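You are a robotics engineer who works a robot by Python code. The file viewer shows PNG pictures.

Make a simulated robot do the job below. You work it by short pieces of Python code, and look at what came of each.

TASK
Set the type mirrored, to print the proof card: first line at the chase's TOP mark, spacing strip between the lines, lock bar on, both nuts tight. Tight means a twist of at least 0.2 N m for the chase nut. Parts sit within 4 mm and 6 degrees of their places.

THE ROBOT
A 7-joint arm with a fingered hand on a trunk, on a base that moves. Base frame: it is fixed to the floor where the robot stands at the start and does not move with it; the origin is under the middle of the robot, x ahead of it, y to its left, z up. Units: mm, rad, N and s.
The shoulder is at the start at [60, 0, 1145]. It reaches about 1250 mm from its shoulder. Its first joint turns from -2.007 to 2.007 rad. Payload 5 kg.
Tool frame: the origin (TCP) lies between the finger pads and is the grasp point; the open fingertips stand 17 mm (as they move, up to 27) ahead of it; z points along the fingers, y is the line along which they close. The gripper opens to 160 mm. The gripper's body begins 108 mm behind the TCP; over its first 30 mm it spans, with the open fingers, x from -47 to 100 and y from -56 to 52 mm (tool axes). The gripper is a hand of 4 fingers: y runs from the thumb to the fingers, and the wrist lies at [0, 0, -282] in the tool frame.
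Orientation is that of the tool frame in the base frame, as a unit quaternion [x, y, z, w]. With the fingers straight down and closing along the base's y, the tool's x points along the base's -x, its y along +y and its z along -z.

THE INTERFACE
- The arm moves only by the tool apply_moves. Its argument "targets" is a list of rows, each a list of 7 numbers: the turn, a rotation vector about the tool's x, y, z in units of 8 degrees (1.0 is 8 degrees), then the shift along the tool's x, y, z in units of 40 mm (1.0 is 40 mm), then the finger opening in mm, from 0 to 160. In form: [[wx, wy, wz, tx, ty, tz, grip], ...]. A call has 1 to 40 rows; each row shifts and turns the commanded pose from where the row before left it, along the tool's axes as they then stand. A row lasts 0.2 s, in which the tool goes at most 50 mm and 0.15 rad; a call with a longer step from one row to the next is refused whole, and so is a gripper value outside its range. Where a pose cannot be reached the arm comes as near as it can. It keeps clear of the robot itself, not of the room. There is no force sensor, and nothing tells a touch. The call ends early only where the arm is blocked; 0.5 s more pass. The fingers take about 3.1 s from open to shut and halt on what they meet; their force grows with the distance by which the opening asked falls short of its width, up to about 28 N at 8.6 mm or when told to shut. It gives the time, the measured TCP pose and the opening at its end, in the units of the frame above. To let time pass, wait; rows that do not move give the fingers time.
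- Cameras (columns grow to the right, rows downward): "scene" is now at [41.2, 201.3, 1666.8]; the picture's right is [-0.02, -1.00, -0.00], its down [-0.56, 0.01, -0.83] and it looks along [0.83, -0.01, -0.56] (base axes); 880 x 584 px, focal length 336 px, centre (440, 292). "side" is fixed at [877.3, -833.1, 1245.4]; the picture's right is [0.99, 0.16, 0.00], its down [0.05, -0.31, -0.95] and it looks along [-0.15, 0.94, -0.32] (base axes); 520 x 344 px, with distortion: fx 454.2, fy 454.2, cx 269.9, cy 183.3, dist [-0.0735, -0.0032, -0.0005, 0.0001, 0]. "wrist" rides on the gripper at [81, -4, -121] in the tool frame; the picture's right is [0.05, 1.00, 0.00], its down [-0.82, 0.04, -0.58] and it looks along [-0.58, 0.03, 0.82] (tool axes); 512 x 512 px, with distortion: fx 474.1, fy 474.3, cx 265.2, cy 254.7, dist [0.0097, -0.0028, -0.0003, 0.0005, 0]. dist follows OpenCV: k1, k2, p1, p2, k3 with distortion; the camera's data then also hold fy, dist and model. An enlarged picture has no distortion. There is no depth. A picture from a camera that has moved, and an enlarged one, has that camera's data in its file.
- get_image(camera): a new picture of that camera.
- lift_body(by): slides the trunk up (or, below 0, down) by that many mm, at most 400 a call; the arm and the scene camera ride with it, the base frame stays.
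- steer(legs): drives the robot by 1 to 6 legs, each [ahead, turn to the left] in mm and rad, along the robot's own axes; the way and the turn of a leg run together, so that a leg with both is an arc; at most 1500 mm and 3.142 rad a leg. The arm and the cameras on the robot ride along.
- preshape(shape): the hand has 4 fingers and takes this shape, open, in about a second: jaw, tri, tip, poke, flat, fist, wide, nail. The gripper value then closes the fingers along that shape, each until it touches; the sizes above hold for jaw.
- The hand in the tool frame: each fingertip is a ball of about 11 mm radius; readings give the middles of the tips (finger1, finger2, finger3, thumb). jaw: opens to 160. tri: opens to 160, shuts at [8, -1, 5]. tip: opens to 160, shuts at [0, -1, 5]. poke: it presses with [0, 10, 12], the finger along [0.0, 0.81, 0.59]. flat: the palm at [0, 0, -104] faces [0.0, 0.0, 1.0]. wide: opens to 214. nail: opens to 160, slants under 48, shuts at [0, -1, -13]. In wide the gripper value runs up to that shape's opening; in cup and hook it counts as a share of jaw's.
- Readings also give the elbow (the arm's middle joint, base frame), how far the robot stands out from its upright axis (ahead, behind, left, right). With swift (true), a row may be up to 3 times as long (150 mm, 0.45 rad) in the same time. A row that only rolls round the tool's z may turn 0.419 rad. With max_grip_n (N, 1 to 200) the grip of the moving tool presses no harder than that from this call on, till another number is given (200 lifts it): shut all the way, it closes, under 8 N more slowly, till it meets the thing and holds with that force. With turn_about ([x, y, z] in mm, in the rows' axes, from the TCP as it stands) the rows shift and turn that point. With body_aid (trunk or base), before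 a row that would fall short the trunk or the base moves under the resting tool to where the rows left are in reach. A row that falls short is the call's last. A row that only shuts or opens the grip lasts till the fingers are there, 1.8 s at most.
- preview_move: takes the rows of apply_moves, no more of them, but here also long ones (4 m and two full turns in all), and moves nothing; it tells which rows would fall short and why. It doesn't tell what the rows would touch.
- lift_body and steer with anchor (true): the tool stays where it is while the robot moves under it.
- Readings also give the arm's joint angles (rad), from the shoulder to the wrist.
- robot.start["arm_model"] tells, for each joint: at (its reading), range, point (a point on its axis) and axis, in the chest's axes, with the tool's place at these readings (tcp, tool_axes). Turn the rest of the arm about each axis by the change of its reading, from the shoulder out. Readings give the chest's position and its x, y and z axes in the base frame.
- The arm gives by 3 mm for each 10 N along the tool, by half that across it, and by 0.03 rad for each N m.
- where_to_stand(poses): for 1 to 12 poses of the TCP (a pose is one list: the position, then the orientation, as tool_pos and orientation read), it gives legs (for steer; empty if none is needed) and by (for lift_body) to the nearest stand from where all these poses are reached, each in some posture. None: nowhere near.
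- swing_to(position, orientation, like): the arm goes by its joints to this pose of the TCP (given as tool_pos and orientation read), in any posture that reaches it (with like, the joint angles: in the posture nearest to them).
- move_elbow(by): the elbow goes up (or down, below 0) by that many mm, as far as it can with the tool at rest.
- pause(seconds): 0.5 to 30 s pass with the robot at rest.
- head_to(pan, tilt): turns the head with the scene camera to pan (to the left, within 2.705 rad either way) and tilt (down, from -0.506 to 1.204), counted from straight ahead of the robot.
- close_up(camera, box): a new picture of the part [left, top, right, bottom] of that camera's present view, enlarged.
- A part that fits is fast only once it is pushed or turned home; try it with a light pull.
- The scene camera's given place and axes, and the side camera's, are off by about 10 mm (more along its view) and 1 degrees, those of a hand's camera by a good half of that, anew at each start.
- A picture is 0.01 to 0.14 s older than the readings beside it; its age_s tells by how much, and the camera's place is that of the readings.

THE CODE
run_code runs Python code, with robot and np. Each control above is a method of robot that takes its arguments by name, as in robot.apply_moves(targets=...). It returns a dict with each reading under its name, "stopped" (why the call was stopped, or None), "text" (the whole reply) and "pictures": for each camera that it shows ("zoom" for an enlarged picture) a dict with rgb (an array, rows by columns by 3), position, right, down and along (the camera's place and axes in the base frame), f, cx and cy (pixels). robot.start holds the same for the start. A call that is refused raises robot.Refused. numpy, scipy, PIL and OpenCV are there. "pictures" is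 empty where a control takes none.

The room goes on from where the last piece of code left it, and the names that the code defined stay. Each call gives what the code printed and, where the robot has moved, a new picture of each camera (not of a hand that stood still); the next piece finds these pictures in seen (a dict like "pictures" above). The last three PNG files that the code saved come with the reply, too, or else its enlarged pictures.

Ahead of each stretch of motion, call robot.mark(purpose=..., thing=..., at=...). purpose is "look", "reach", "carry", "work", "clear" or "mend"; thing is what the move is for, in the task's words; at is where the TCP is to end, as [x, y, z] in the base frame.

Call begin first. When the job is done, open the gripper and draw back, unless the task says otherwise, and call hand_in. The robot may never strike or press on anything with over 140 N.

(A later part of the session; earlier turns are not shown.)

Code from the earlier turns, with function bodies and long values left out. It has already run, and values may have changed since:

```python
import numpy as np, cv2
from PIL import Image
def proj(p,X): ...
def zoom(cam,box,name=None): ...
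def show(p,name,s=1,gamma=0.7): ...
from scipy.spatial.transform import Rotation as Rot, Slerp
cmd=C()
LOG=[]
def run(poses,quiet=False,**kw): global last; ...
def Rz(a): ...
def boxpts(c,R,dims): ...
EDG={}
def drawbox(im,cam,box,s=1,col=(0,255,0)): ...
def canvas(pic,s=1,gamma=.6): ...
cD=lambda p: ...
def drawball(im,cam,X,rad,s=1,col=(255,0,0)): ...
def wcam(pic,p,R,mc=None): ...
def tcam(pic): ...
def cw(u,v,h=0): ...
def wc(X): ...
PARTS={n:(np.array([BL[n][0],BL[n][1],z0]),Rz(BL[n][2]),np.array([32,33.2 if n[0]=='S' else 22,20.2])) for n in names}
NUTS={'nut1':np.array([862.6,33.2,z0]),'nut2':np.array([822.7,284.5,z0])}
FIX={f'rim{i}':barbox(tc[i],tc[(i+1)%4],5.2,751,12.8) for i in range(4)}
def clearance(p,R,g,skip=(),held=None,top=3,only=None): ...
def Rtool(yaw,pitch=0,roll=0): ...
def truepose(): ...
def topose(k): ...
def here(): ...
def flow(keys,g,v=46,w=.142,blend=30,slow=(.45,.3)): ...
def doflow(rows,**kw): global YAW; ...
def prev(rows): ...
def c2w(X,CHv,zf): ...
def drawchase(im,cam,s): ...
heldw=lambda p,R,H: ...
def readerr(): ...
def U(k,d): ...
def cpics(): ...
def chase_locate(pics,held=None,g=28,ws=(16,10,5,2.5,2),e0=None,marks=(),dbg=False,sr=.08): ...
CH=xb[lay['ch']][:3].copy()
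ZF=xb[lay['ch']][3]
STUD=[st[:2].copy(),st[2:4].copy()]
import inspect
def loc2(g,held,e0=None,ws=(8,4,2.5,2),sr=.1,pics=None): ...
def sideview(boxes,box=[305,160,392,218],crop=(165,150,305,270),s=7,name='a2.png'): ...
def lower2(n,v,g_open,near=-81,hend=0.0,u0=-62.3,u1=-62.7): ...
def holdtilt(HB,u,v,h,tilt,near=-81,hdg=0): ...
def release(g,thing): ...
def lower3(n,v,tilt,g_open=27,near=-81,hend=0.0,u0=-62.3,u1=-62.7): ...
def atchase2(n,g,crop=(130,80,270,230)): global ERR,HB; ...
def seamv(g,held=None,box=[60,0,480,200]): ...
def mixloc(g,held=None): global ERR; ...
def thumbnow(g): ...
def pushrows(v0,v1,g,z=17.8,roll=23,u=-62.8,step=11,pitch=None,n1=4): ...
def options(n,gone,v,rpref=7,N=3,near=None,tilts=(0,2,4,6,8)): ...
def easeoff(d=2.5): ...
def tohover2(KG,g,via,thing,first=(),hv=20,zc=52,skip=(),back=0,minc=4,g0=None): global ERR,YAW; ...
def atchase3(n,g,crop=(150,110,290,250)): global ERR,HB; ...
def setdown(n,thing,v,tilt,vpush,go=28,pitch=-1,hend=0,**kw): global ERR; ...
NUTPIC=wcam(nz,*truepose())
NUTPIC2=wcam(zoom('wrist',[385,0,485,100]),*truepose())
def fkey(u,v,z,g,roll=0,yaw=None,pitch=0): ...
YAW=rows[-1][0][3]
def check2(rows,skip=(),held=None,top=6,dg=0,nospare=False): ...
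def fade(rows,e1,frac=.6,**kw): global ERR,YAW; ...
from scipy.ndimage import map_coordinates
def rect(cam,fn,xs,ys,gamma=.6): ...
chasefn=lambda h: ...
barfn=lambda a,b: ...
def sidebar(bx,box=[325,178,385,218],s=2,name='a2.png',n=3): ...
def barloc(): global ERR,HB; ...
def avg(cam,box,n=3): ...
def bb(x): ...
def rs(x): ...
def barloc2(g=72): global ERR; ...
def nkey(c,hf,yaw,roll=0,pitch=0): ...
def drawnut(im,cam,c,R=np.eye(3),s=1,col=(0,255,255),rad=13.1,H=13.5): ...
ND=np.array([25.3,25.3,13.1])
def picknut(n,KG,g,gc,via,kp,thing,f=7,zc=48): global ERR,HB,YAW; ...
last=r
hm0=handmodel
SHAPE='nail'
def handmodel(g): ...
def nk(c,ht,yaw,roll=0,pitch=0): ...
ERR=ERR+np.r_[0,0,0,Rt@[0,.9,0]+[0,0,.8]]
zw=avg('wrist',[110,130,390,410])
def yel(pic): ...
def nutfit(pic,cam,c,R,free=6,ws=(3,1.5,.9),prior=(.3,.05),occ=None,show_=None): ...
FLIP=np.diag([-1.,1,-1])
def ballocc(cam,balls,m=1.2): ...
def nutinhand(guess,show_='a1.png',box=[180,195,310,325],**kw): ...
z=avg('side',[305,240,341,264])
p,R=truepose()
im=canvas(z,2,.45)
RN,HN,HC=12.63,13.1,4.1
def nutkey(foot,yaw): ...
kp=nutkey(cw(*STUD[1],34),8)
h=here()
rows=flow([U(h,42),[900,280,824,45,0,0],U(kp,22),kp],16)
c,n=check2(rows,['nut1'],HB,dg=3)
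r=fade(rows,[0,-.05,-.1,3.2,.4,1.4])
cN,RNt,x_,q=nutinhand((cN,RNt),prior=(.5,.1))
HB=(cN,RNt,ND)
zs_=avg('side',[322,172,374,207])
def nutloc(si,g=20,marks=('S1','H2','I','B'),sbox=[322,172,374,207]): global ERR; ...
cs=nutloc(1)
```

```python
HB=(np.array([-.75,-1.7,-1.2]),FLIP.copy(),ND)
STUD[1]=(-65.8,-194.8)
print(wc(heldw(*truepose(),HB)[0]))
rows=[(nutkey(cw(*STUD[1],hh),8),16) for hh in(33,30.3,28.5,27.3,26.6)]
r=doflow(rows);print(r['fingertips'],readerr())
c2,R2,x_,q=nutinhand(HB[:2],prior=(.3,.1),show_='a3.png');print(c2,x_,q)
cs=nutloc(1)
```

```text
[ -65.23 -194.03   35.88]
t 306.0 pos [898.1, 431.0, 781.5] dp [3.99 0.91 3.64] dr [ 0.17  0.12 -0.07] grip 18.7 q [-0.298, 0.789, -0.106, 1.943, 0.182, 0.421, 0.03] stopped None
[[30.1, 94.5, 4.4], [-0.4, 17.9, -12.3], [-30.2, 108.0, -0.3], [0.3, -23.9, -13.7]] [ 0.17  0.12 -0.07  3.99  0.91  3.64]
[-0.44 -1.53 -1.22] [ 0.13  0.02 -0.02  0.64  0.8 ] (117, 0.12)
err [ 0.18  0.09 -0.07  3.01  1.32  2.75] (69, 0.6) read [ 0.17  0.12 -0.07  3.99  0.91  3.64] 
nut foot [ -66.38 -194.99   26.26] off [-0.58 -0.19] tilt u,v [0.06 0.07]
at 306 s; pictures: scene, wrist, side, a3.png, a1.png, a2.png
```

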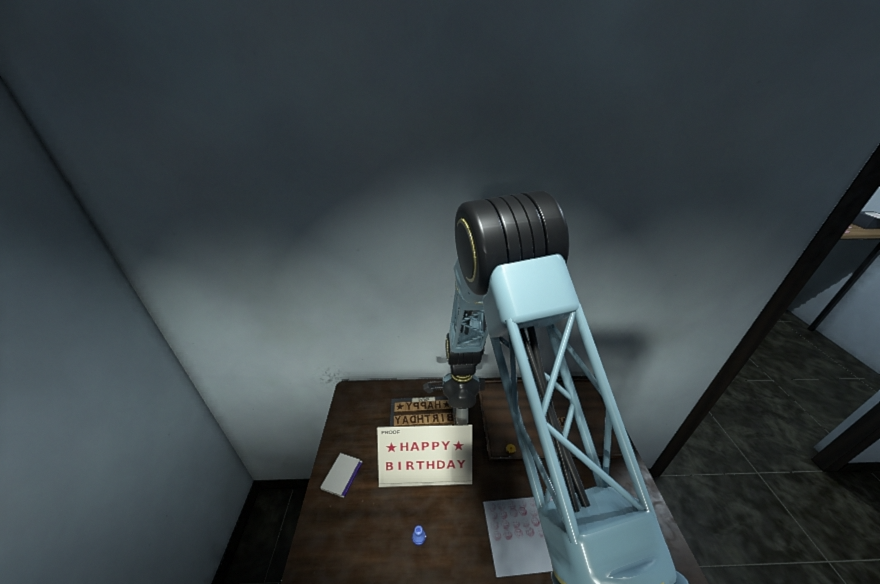

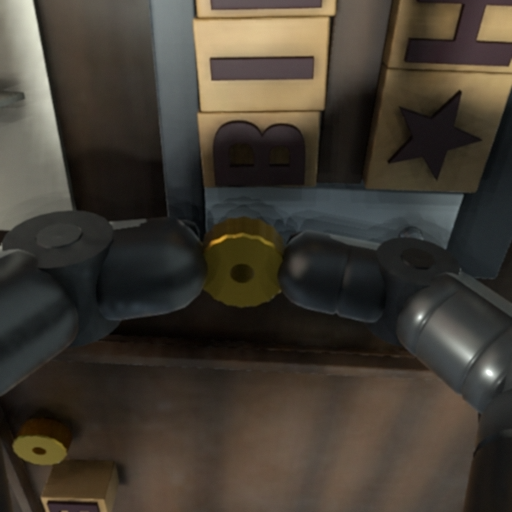

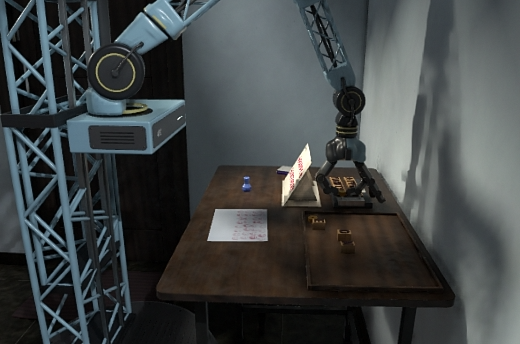

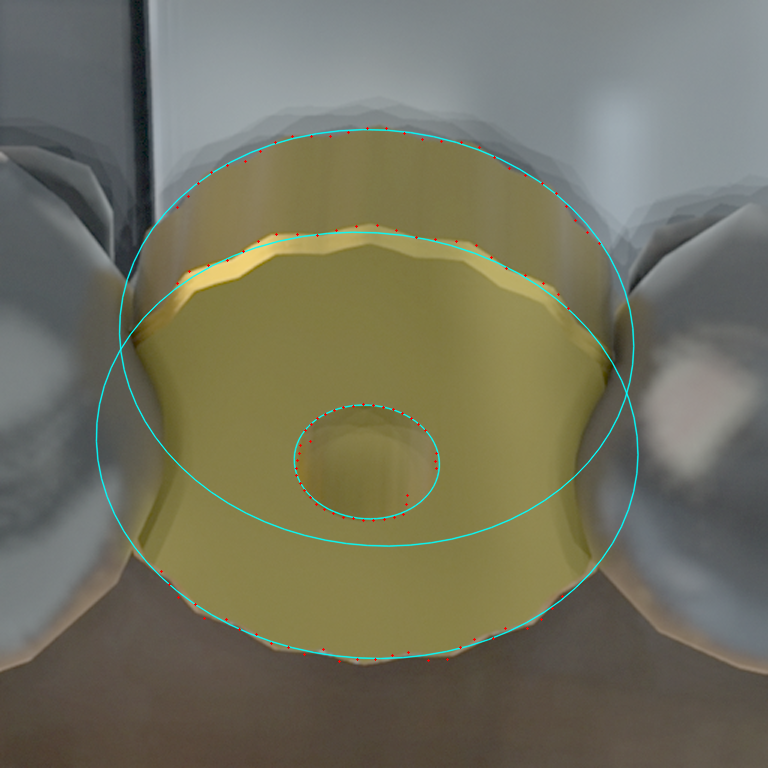

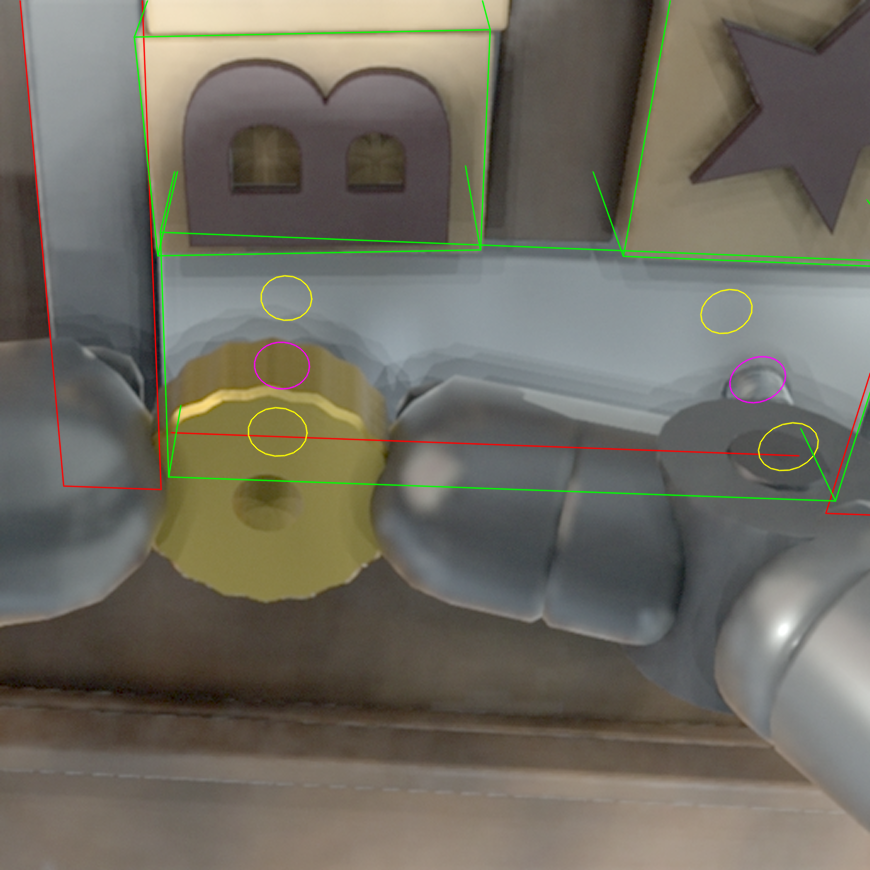

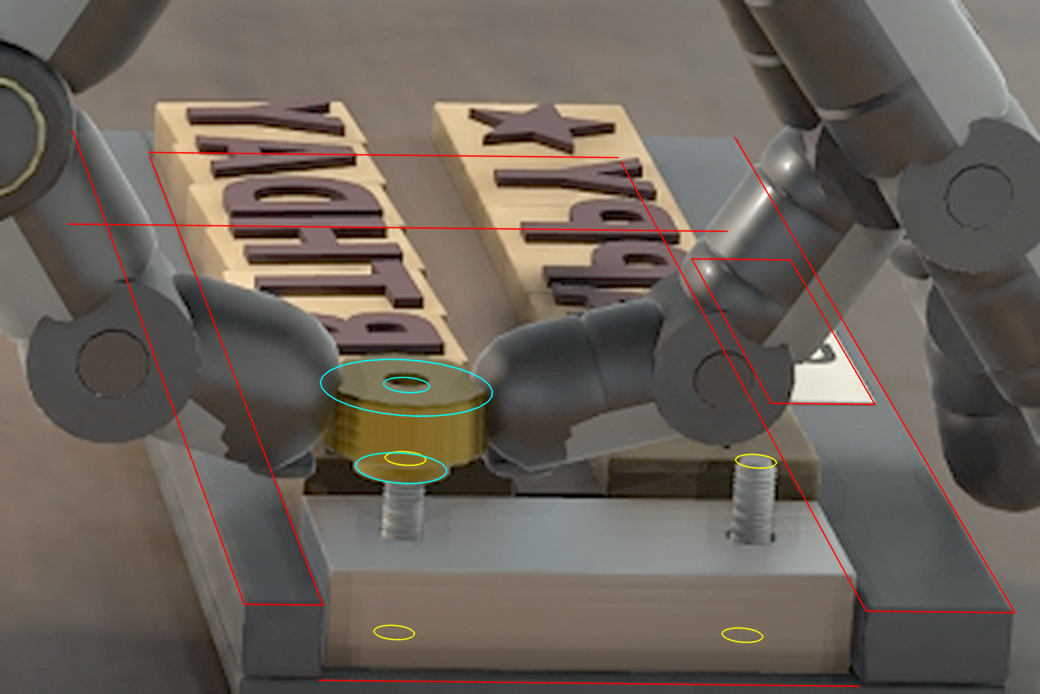

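```python
robot.mark(purpose='work',thing='first nut',at=[float(v) for v in nutkey(cw(*STUD[1],23.3),-8)[:3]])
rows=[(nutkey(cw(*STUD[1],hh),yw),16) for hh,yw in((25.6,2),(24.4,-4),(23.3,-8))]
print(check2(rows,['nut1','stud2'],dg=3))
r=doflow(rows);print(r['fingertips'],readerr())
c2,R2,x_,q=nutinhand(HB[:2],prior=(.3,.1),show_='a3.png');print(c2,x_,q)
cs=nutloc(1)
```

```text
([(2.8, 'spare', 'cTOP', 1), (3.6, 'thumb', 'rib-160', 3), (4.4, 'thumb', 'B', 3), (5.3, 'thumb', 'bar', 3), (5.5, 'finger', 'stud1', 1), (8.4, 'thumb', 'cNEAR', 3)], 3)
t 306.9 pos [897.4, 431.6, 777.5] dp [2.53 1.7  2.59] dr [ 0.09  0.01 -0.1 ] grip 18.7 q [-0.344, 0.801, -0.164, 1.937, 0.283, 0.426, 0.22] stopped None
[[30.1, 94.5, 4.4], [-0.4, 17.9, -12.3], [-30.2, 108.0, -0.3], [0.3, -23.9, -13.7]] [ 0.09  0.01 -0.1   2.53  1.7   2.59]
[-0.6  -1.57 -1.5 ] [ 0.26  0.03 -0.29  0.46 -0.44] (108, 0.11)
err [ 0.1   0.05 -0.05  3.43  2.27  3.12] (42, 0.36) read [ 0.09  0.01 -0.1   2.53  1.7   2.59] 
nut foot [ -65.23 -193.94   23.66] off [0.57 0.86] tilt u,v [-0.03  0.08]
at 307 s; pictures: scene, wrist, side, a3.png, a1.png, a2.png
```

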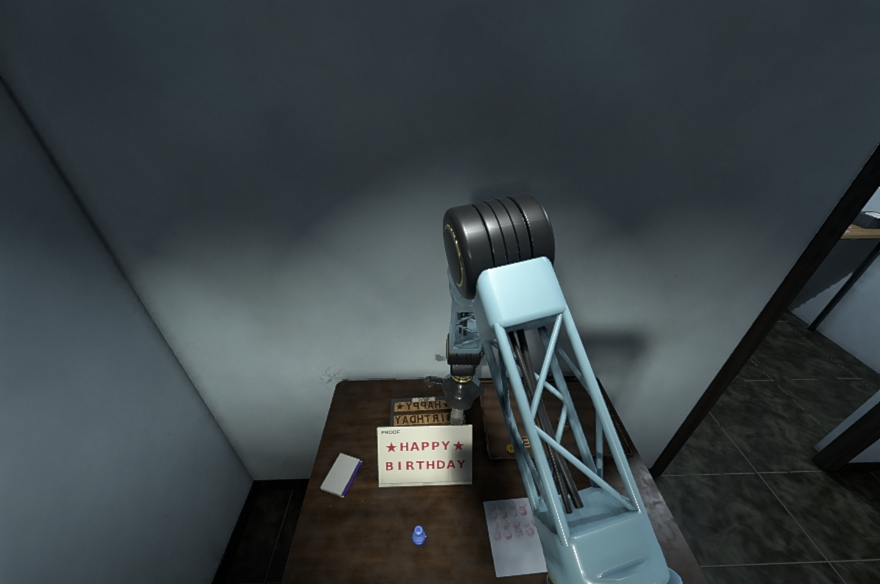

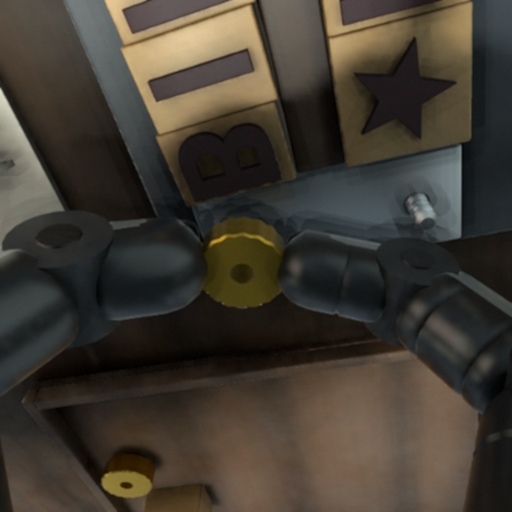

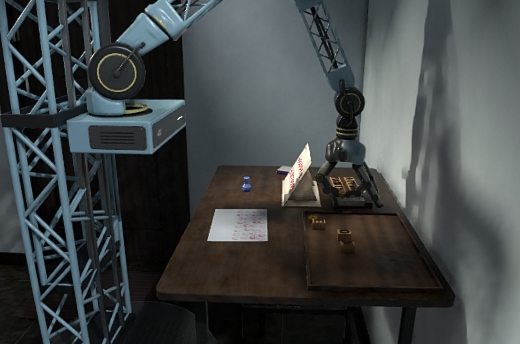

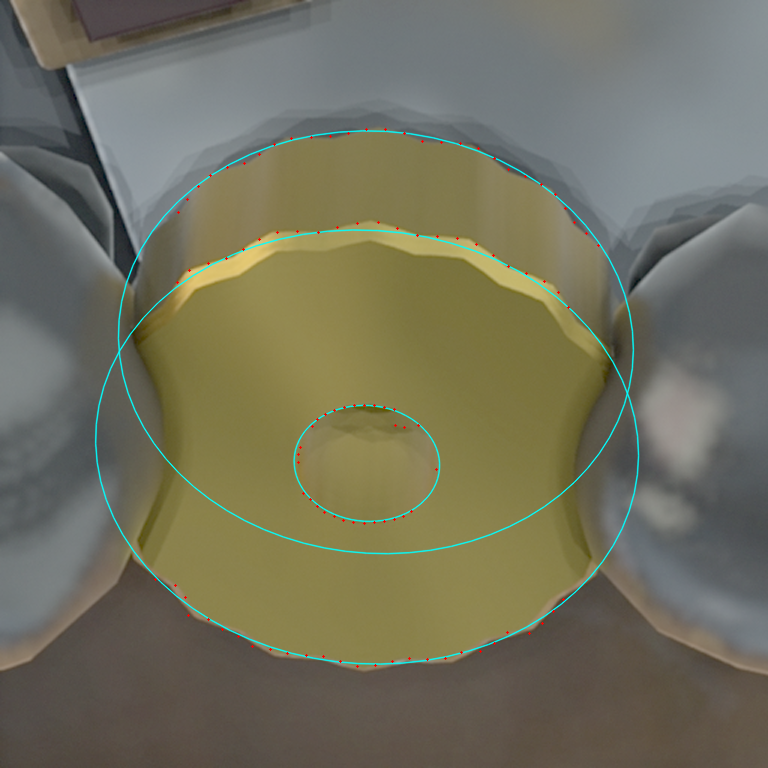

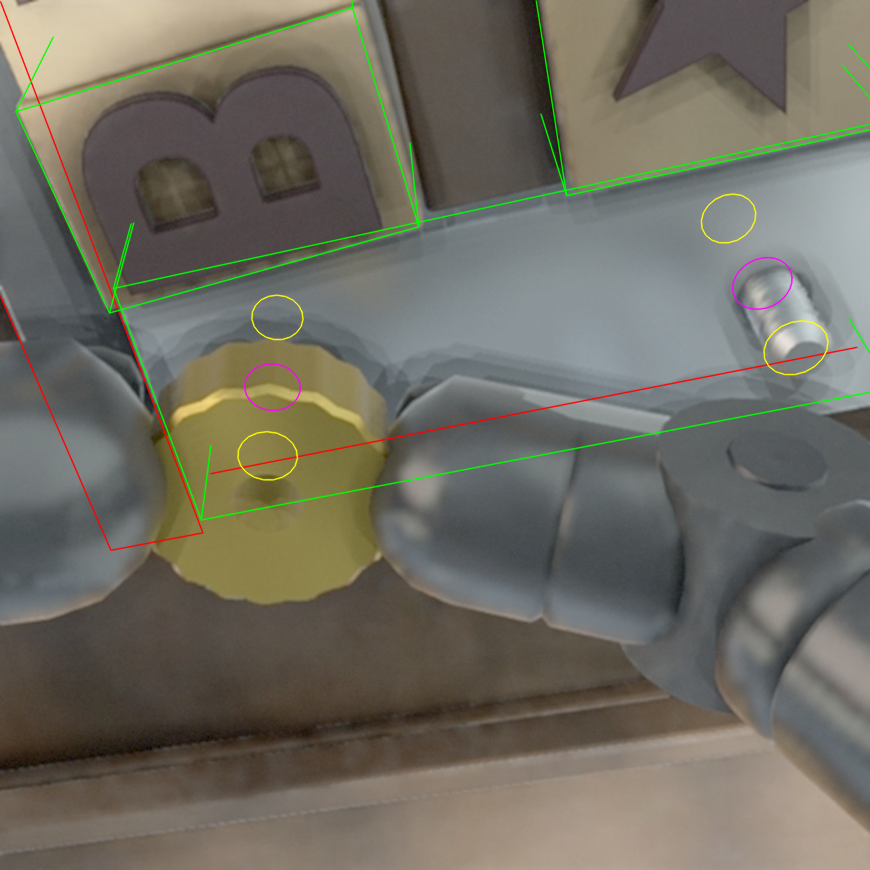

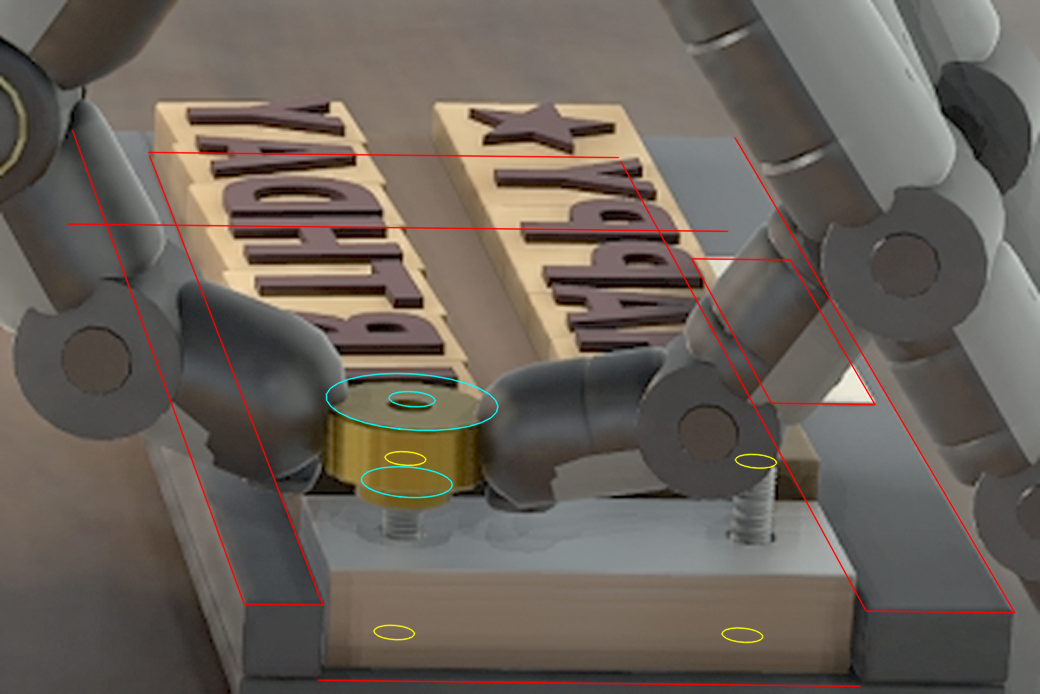

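```python
def dz(steps,g=None,**kw):
    global YAW
    g=cmd.g if g is None else g;p0=cmd.p.copy()
    return run([(p0+[0,0,s],cmd.R.copy(),g) for s in steps],**kw)
def nuth(si,box=None,name='a2.png',n=3):
    """side close-up of the nut on its stud, with a height scale for the nut's hole"""
    X=cw(*STUD[si],25);c0=proj(cD(robot.get_image(camera='side')['pictures']['side']),X)[0]
    z=avg('side',[c0[0]-18,c0[1]-14,c0[0]+18,c0[1]+10],n);cs=cD(z);im=canvas(z,2,.55)
    for hh in range(15,30):
        for hx,col,x0 in((hh+HN,(0,255,255),-6),(hh,(255,0,255),0)):
            X=cw(*STUD[si],hx) if x0 else cw(STUD[si][0]+1.7,STUD[si][1]-6.5,hx);uv=proj(cs,X)[0]*2+[0,-5.5]
            cv2.line(im,(int(uv[0]-(9 if hh%5==0 else 3)),int(round(uv[1]))),(int(uv[0]+(9 if hh%5==0 else 3)),int(round(uv[1]))),col,1)
    Image.fromarray(im).save(name);return z,cs
r=dz([-1.5,-2.7,-3.5]);print(r['fingertips'],readerr())
c2,R2,x_,q=nutinhand(HB[:2],prior=(.3,.1),show_='a3.png');print(c2,x_,q)
z,cs=nuth(1)
```

```text
t 307.7 pos [897.9, 430.2, 773.9] dp [3.03 0.3  2.49] dr [0.1  0.18 0.22] grip 19.1 q [-0.34, 0.805, -0.161, 1.937, 0.283, 0.422, 0.216] stopped None
[[30.1, 94.5, 4.4], [-0.1, 18.6, -12.8], [-30.2, 108.0, -0.3], [0.3, -23.9, -13.7]] [0.1  0.18 0.22 3.03 0.3  2.49]
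[ 0.14 -1.46 -2.53] [ 0.34  0.16 -1.32  0.35  2.38] (124, 0.09)
at 308 s; pictures: scene, wrist, side, a3.png, a2.png
```

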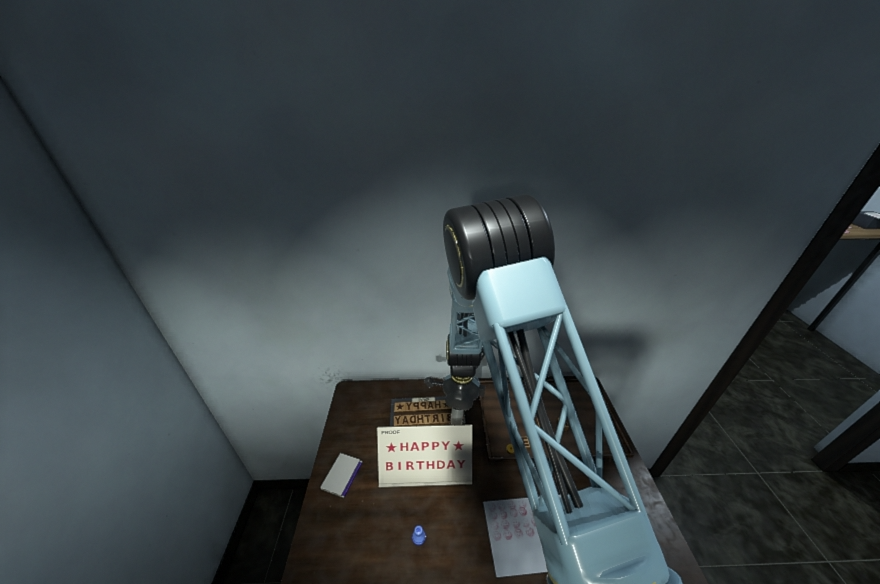

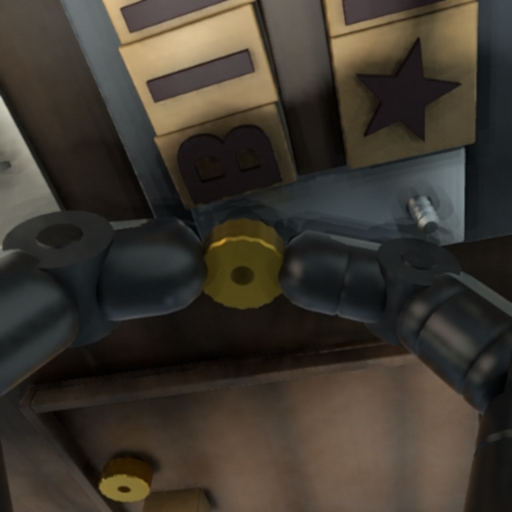

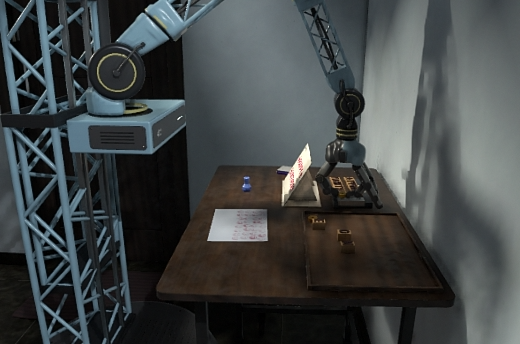

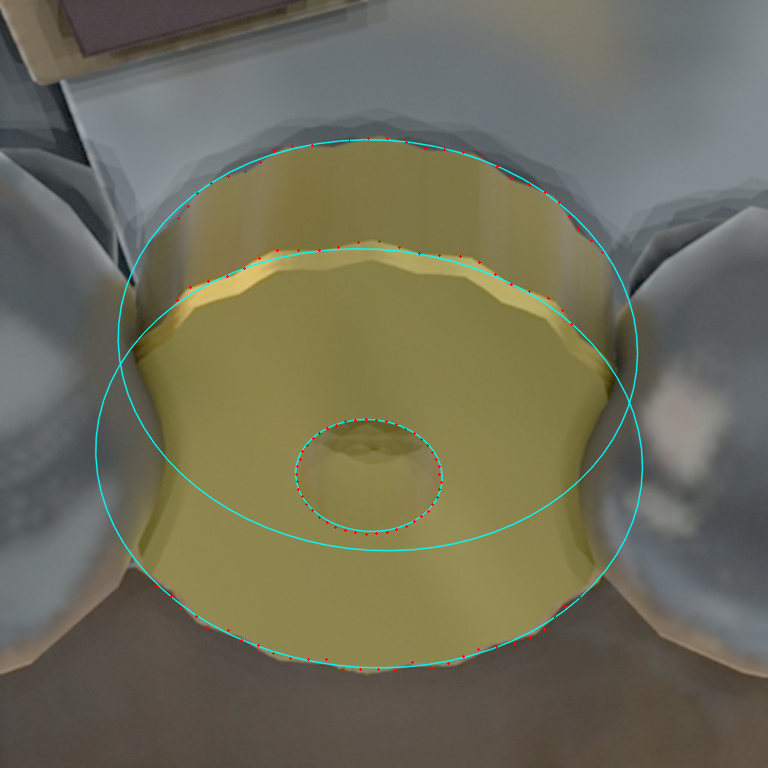

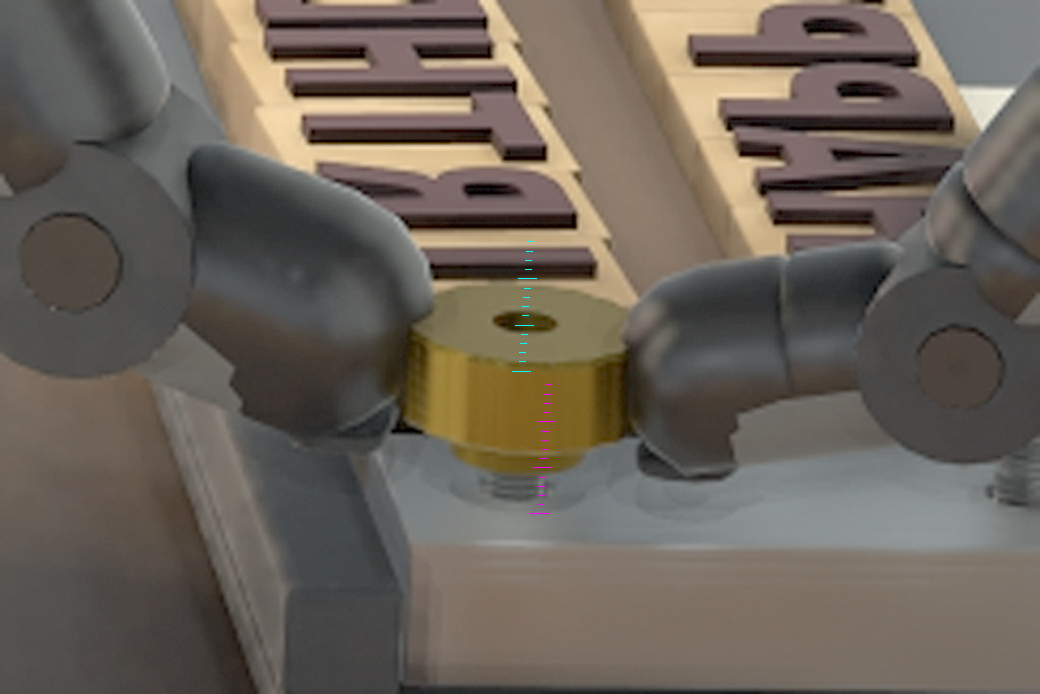

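```python
top=c2+R2@[0,0,HN];p,R=truepose();pt=cw(*STUD[1],20.2+HN)-R@top;print(wc(p),wc(pt));ERR[3:]=pt-cmd.p;print(ERR,readerr())
del NUTS['nut1']
# the card's ribs are triangles: look at them
z=zoom('side',[275,140,365,212]);cs=cD(z);im=canvas(z,2,.55)
for m in('rib-160','card','cardbase'): 
    P=proj(cs,boxpts(*FIX[m]))*2
    for (i,j) in EDG: cv2.line(im,tuple(np.int32(P[i])),tuple(np.int32(P[j])),(0,255,0),1)
Image.fromarray(im).save('a1.png')
for si in (1,0):
  for ht in (26.3,24.5):
    out=[]
    for yaw in range(60,-215,-10):
        k=nk(cw(*STUD[si]),ht,yaw);c=min(clearance(*topose(k),g,skip=[f'stud{si+1}'],top=1)[0] for g in(14,30))
        out.append(f'{yaw}:{c[0]:.1f}'+('' if c[0]>4 else f'{c[1][:3]}/{c[2]}'))
    print('stud',si+1,'tcp',ht,' '.join(out))
```

```text
[ -63.38 -193.73   18.97] [ -64.2  -194.89   17.69]
[ 0.1   0.05 -0.05  2.81  0.99  1.84] [0.1  0.18 0.22 3.03 0.3  2.49]
stud 2 tcp 26.3 60:-10.4spa/A1 50:-10.4spa/A1 40:-8.8spa/A1 30:-0.6spa/cTOP 20:-0.6spa/cTOP 10:1.4spa/cTOP 0:4.0spa/cTOP -10:2.5thu/rib-160 -20:1.5thu/rib-160 -30:4.1 -40:2.8thu/B -50:2.8thu/B -60:2.8thu/B -70:2.8thu/B -80:2.8thu/B -90:2.8thu/B -100:2.8thu/B -110:2.8thu/B -120:2.8thu/B -130:3.0thu/B -140:3.8spa/rim2 -150:2.6spl/card -160:1.6spl/card -170:-8.0spa/rib-160 -180:-5.0spa/rib-160 -190:1.6spl/card -200:-11.6spl/rib-160 -210:-13.8spa/rib-160
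stud 2 tcp 24.5 60:-11.2spa/A1 50:-12.2spa/A1 40:-10.3spa/A1 30:-2.4spa/cTOP 20:-2.4spa/cTOP 10:-0.0spa/cTOP 0:2.8spa/cTOP -10:1.5thu/rib-160 -20:0.6thu/rib-160 -30:2.3spa/rim2 -40:1.0thu/B -50:1.0thu/B -60:1.0thu/B -70:1.0thu/B -80:1.0thu/B -90:1.0thu/B -100:1.0thu/B -110:1.0thu/B -120:1.0thu/B -130:1.5thu/B -140:2.0spa/rim2 -150:3.5spl/card -160:1.2thu/stud1 -170:-8.1spa/rib-160 -180:-5.0spa/rib-160 -190:2.5spl/card -200:-11.6spl/rib-160 -210:-13.8spa/rib-160
stud 1 tcp 26.3 60:-0.5spa/cTOP 50:6.0 40:6.5 30:1.2spl/WALL 20:-0.3spl/WALL 10:1.6thu/stud2 0:0.5spl/WALL -10:-0.1spl/WALL -20:3.1spl/WALL -30:3.1thu/S1 -40:2.8thu/S1 -50:2.8thu/S1 -60:2.8thu/S1 -70:2.8thu/S1 -80:2.8thu/S1 -90:2.8thu/S1 -100:2.8thu/S1 -110:2.8thu/S1 -120:2.8thu/S1 -130:3.5thu/S1 -140:3.8spa/rim2 -150:7.3 -160:7.5 -170:-7.1spl/rib-160 -180:3.2spl/rib-160 -190:-0.4spa/cNEAR -200:-10.7spl/rib-160 -210:-9.9spa/T
stud 1 tcp 24.5 60:-2.3spa/cTOP 50:4.6 40:5.9 30:1.2spl/WALL 20:-0.3spl/WALL 10:-0.2thu/stud2 0:0.5spl/WALL -10:-0.1spl/WALL -20:3.1spa/rim2 -30:1.6thu/S1 -40:1.0thu/S1 -50:1.0thu/S1 -60:1.0thu/S1 -70:1.0thu/S1 -80:1.0thu/S1 -90:1.0thu/S1 -100:1.0thu/S1 -110:1.0thu/S1 -120:1.0thu/S1 -130:2.1thu/S1 -140:2.0spa/rim2 -150:5.8 -160:5.8 -170:-7.1spl/rib-160 -180:3.1spa/cNEAR -190:-2.1spa/cNEAR -200:-10.7spl/rib-160 -210:-10.7spa/T
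at 308 s; pictures: a1.png
```

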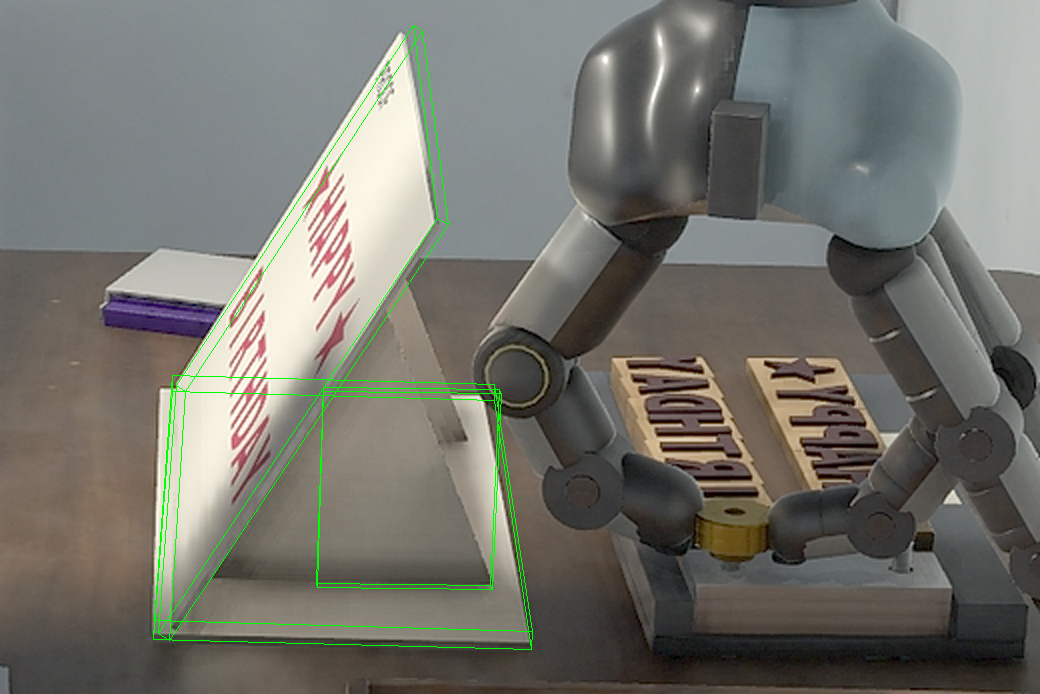

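```python
for nm in('rib-160','rib-28'):
    c,Rb,d=FIX.pop(nm)
    for i,(h0,h1) in enumerate(((0,20),(20,40),(40,60),(60,85))):
        back=.39*max(0,h0-5);FIX[f'{nm}_{i}']=(c+Rb@[-back/2,0,0]+[0,0,h0],Rb,np.array([55-back,4,h1-h0]))
def rollrows(deg,g,step=23.9):
    """pure rolls round the tool's z, eased; deg>0 is clockwise seen from above"""
    n=1
    while True:
        i=np.arange(n);w=np.minimum(1,np.minimum(.55*(i+1),.4*(n-i)))
        if w.sum()*step>=abs(deg): break
        n+=1
    return [[0,0,float(x*deg/w.sum()/8),0,0,0,g] for x in w]
def raw(rows,quiet=False,**kw):
    global last,YAW
    for i in range(0,len(rows),40):
        r=robot.apply_moves(targets=rows[i:i+40],**kw);last=r
        for w in rows[i:i+40]:
            cmd.p=cmd.p+cmd.R@(np.array(w[3:6])*40);cmd.R=cmd.R@Rot.from_rotvec(np.radians(np.array(w[:3])*8)).as_matrix();cmd.g=w[6];YAW-=w[2]*8
        LOG.append(dict(p=cmd.p.copy(),R=cmd.R.copy(),r={k:v for k,v in r.items() if k!='pictures'}))
        if not quiet or r['stopped']: print('t',r['time_s'],'yaw',round(YAW,1),'err',readerr(),'grip',r['grip_width'],r['fingertips'][1],r['fingertips'][3],'q',r['joint angles'],r['stopped'])
        if r['stopped']: print(r['text']);break
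    return r
Z=lambda g:[0,0,0,0,0,0,g]
robot.mark(purpose='work',thing='first nut',at=[float(v) for v in cw(*STUD[1],26.3)])
h=here();kS=nk(cw(*STUD[1]),26.3,2)
r=doflow([(h,30),((h+kS)/2,30),(kS,30),(kS,30)]);print(r['fingertips'],readerr())
z,cs=nuth(1,name='a1.png')
r=raw([Z(11)]+rollrows(140,11),max_grip_n=7);print(r['fingertips'])
z,cs=nuth(1)
zw=avg('wrist',[160,160,340,340]);show(zw,'a3.png',1.5,.45)
```

```text
t 309.7 pos [895.4, 430.2, 782.2] dp [2.12 0.47 2.18] dr [-0.14 -0.2  -0.26] grip 30.0 q [-0.316, 0.785, -0.129, 1.946, 0.216, 0.422, 0.106] stopped None
[[29.6, 123.7, -13.7], [-0.4, 24.4, -11.9], [-30.1, 124.4, -14.7], [0.4, -28.3, -14.0]] [-0.14 -0.2  -0.26  2.12  0.47  2.18]
t 312.7 yaw -138.0 err [ 0.2  -0.   -0.46  2.92  0.97  4.08] grip 16.2 [0.0, 18.3, -12.3] [0.3, -21.4, -14.3] q [-0.731, 0.92, -0.67, 1.946, 0.976, 0.642, 1.943] None
[[30.8, 95.0, 4.7], [0.0, 18.3, -12.3], [-29.6, 95.2, 4.6], [0.3, -21.4, -14.3]]
at 313 s; pictures: scene, wrist, side, a1.png, a2.png, a3.png
```

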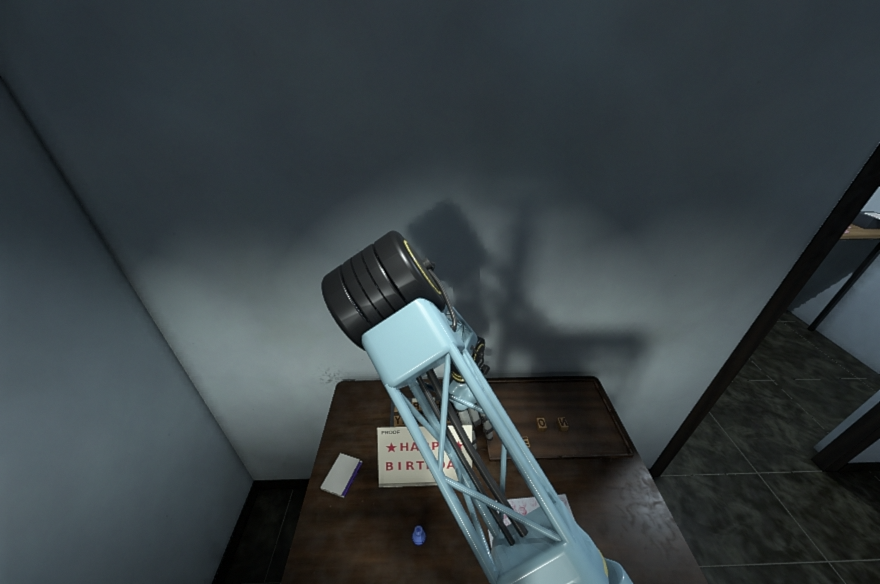

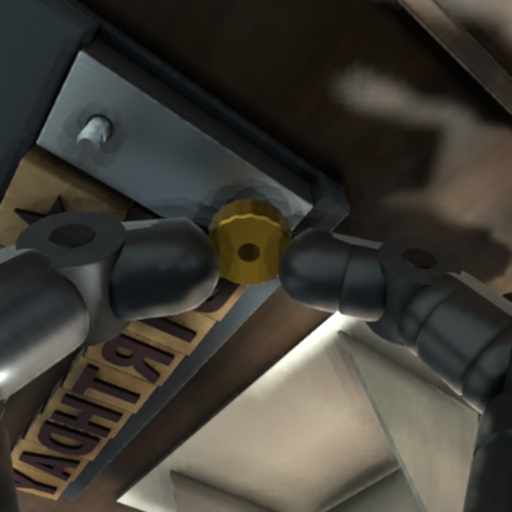

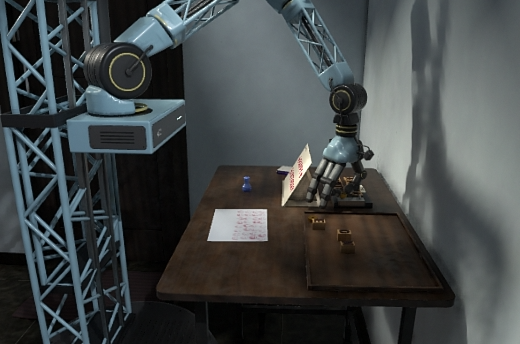

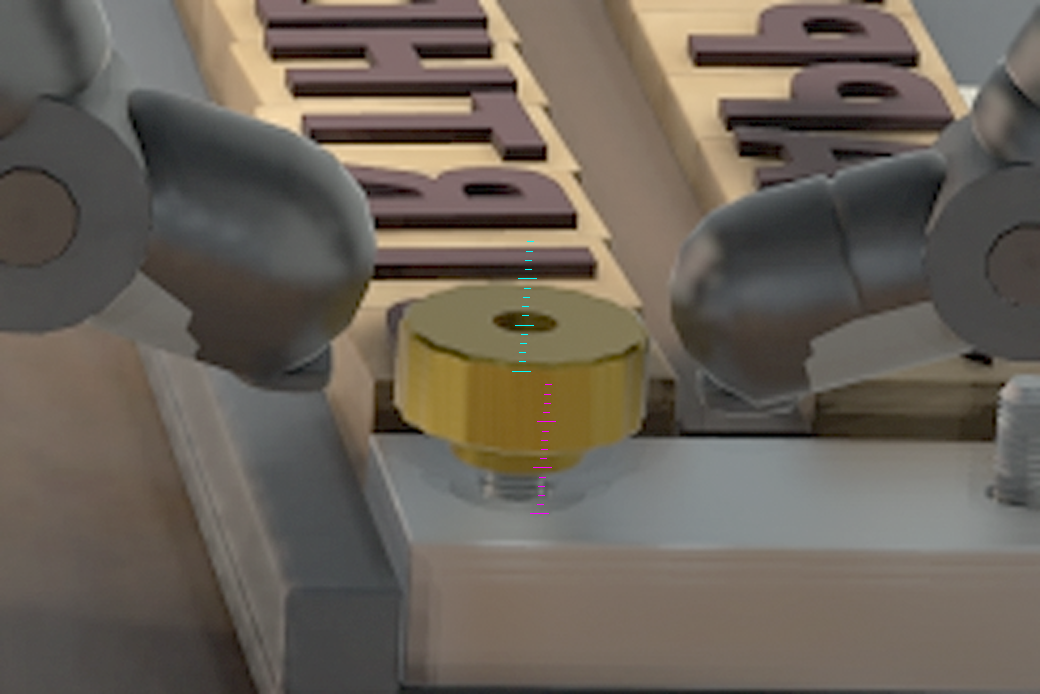

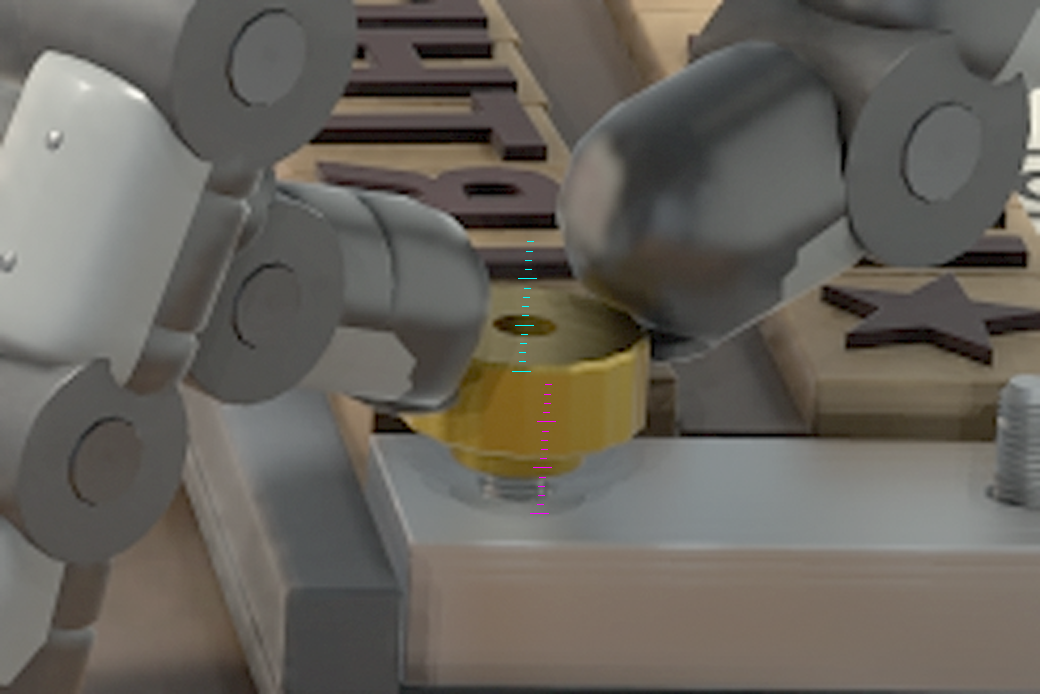

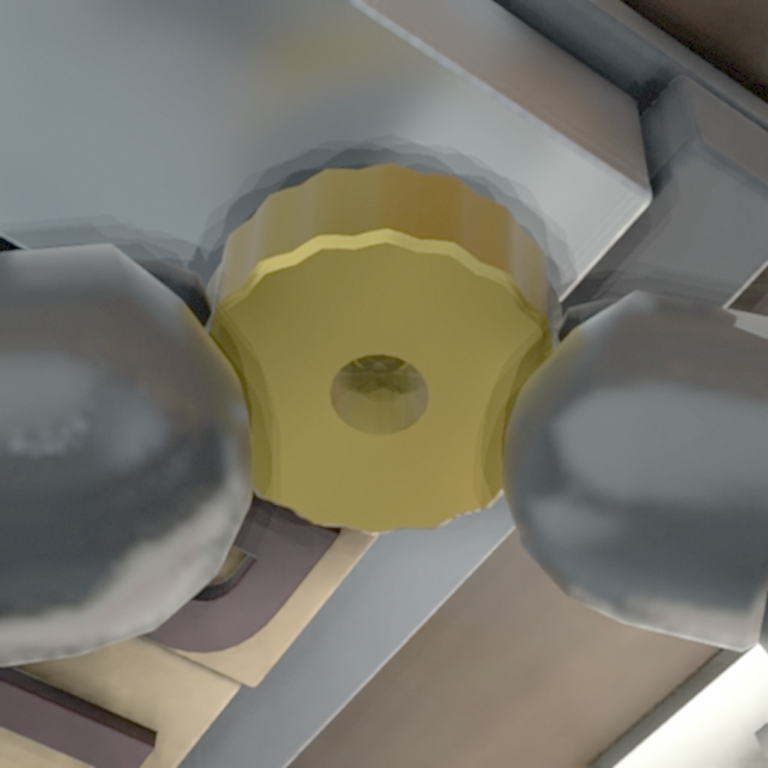

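```python
hm1=handmodel
def handmodel(g):
    if SHAPE=='tip' : return hm0(g)
    H=hm1(g);H['thumb']=H['thumb']+np.array([0,0,-2.6,0]);H['splay']=H['splay']-[0,-2,2,0];return H
for yaw in (20,15,10,-140,-145,-150,-155,-160):
    k=nk(cw(*STUD[1]),26.3,yaw);H=handmodel(14);A=dict(H);A.pop('splay');B=dict(H);B.pop('spare')
    print(yaw,clearance(*topose(k),0,skip=['stud2'],top=2,only=A),clearance(*topose(k),0,skip=['stud2'],top=2,only=B))
def holeh(si,z,cs):
    """height of the nut's foot from its outline in the side picture"""
    Y,G=yel(z);best=[]
    for hh in np.arange(14,22,.05):
        t=np.radians(np.arange(-110,-45,3));P=np.array([cw(STUD[si][0]+12.4*np.cos(a),STUD[si][1]+12.4*np.sin(a),hh+HN-.5) for a in t])
        uv=proj(cs,P)+[0,-2.75];f=lambda d:map_coordinates(G,[uv[:,1]-.5+d,uv[:,0]-.5],order=1)
        best.append((np.mean(f(1.2)-f(-1.2)),hh))
    return max(best)[1]
r=raw([Z(28)]+rollrows(-151,28)+[Z(11)]+rollrows(165,11)+[Z(28)]+rollrows(-165,28)+[Z(11)]+rollrows(165,11))
z,cs=nuth(1)
```

```text
20 [(-0.6, 'spare', 'cTOP'), (9.4, 'finger', 'stud1')] [(9.4, 'finger', 'stud1'), (11.8, 'finger', 'bar')]
15 [(0.1, 'spare', 'cTOP'), (8.5, 'finger', 'stud1')] [(8.5, 'finger', 'stud1'), (11.8, 'finger', 'bar')]
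10 [(1.4, 'spare', 'cTOP'), (8.2, 'finger', 'stud1')] [(8.2, 'finger', 'stud1'), (11.8, 'finger', 'bar')]
-140 [(3.8, 'spare', 'rim2'), (7.7, 'thumb', 'B')] [(6.4, 'splay', 'card'), (7.7, 'thumb', 'B')]
-145 [(3.9, 'spare', 'rim2'), (8.5, 'thumb', 'B')] [(2.7, 'splay', 'card'), (8.5, 'thumb', 'B')]
-150 [(5.9, 'spare', 'rim2'), (9.4, 'thumb', 'B')] [(-0.0, 'splay', 'card'), (9.4, 'thumb', 'B')]
-155 [(8.4, 'thumb', 'stud1'), (10.1, 'spare', 'rim2')] [(-0.9, 'splay', 'card'), (8.4, 'thumb', 'stud1')]
-160 [(6.8, 'thumb', 'stud1'), (7.2, 'spare', 'rib-160_3')] [(-1.1, 'splay', 'card'), (6.8, 'thumb', 'stud1')]
t 324.5 yaw -152.0 err [ 0.2  -0.01 -0.41  3.32  0.27  4.18] grip 16.8 [-0.3, 17.3, -12.0] [-0.2, -21.7, -14.7] q [-0.771, 0.942, -0.724, 1.95, 1.033, 0.675, 2.143] None
at 325 s; pictures: scene, wrist, side, a2.png
```

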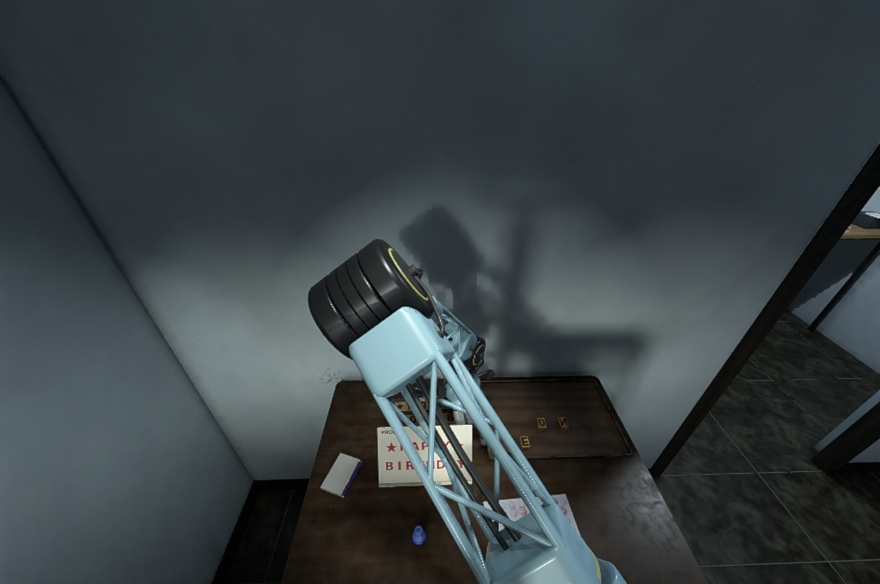

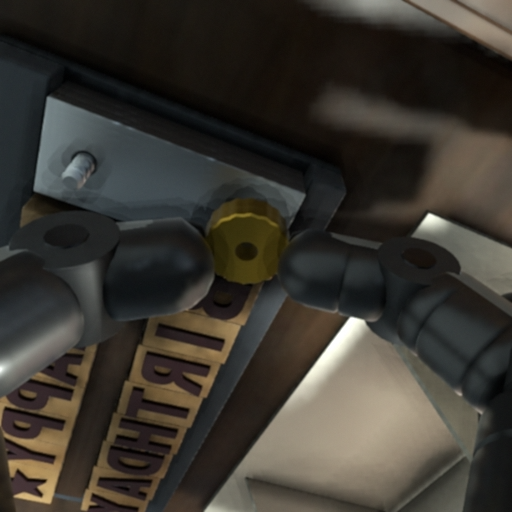

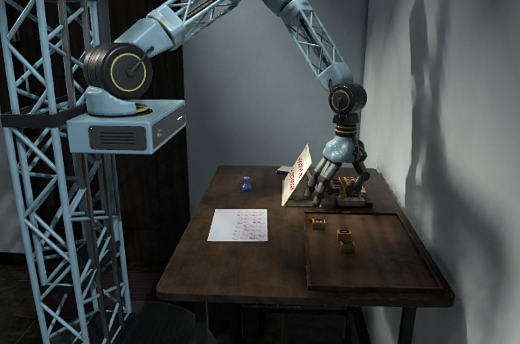

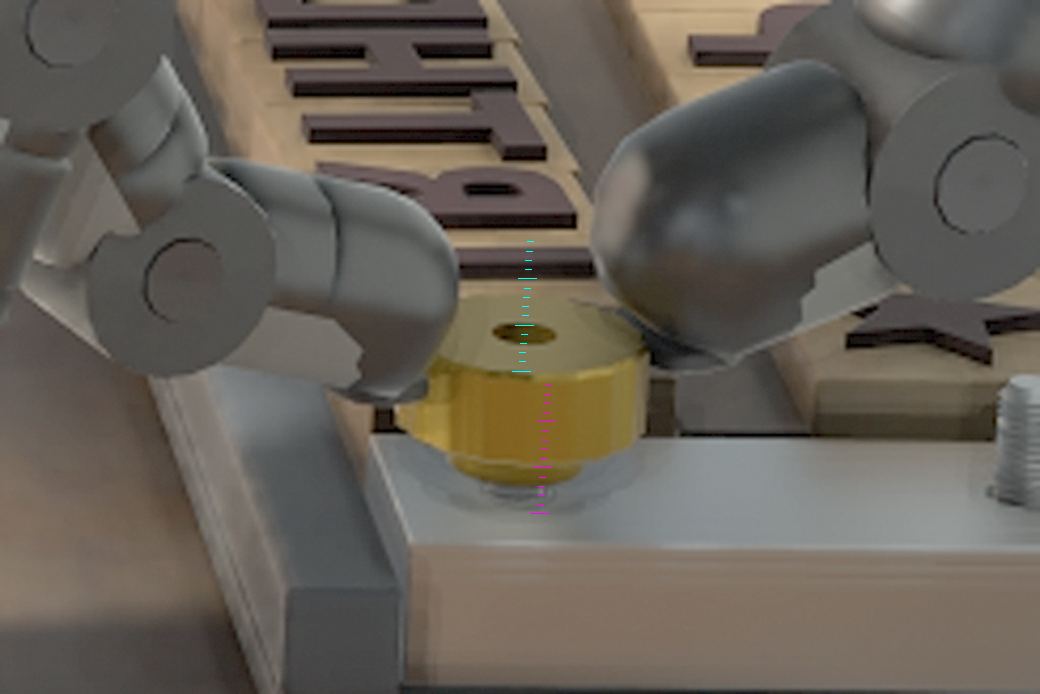

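```python
def cyc(a,back=None,go=28,gc=11): return [Z(go)]+rollrows(-(a if back is None else back),go)+[Z(gc)]+rollrows(a,gc)
r=raw(cyc(160,165)+cyc(160))
r=raw(cyc(160)+cyc(160))
z,cs=nuth(1)
```

```text
t 336.7 yaw -147.0 err [ 0.25  0.09 -0.28  2.72  0.87  2.38] grip 16.4 [-0.3, 17.3, -12.0] [-0.1, -21.1, -13.9] q [-0.763, 0.941, -0.714, 1.946, 1.025, 0.674, 2.063] None
t 348.5 yaw -147.0 err [ 0.15  0.15 -0.43  1.82  1.67  3.48] grip 16.1 [-0.1, 18.1, -11.7] [0.6, -22.5, -13.8] q [-0.775, 0.948, -0.726, 1.948, 1.037, 0.679, 2.059] None
at 348 s; pictures: scene, wrist, side, a2.png
```

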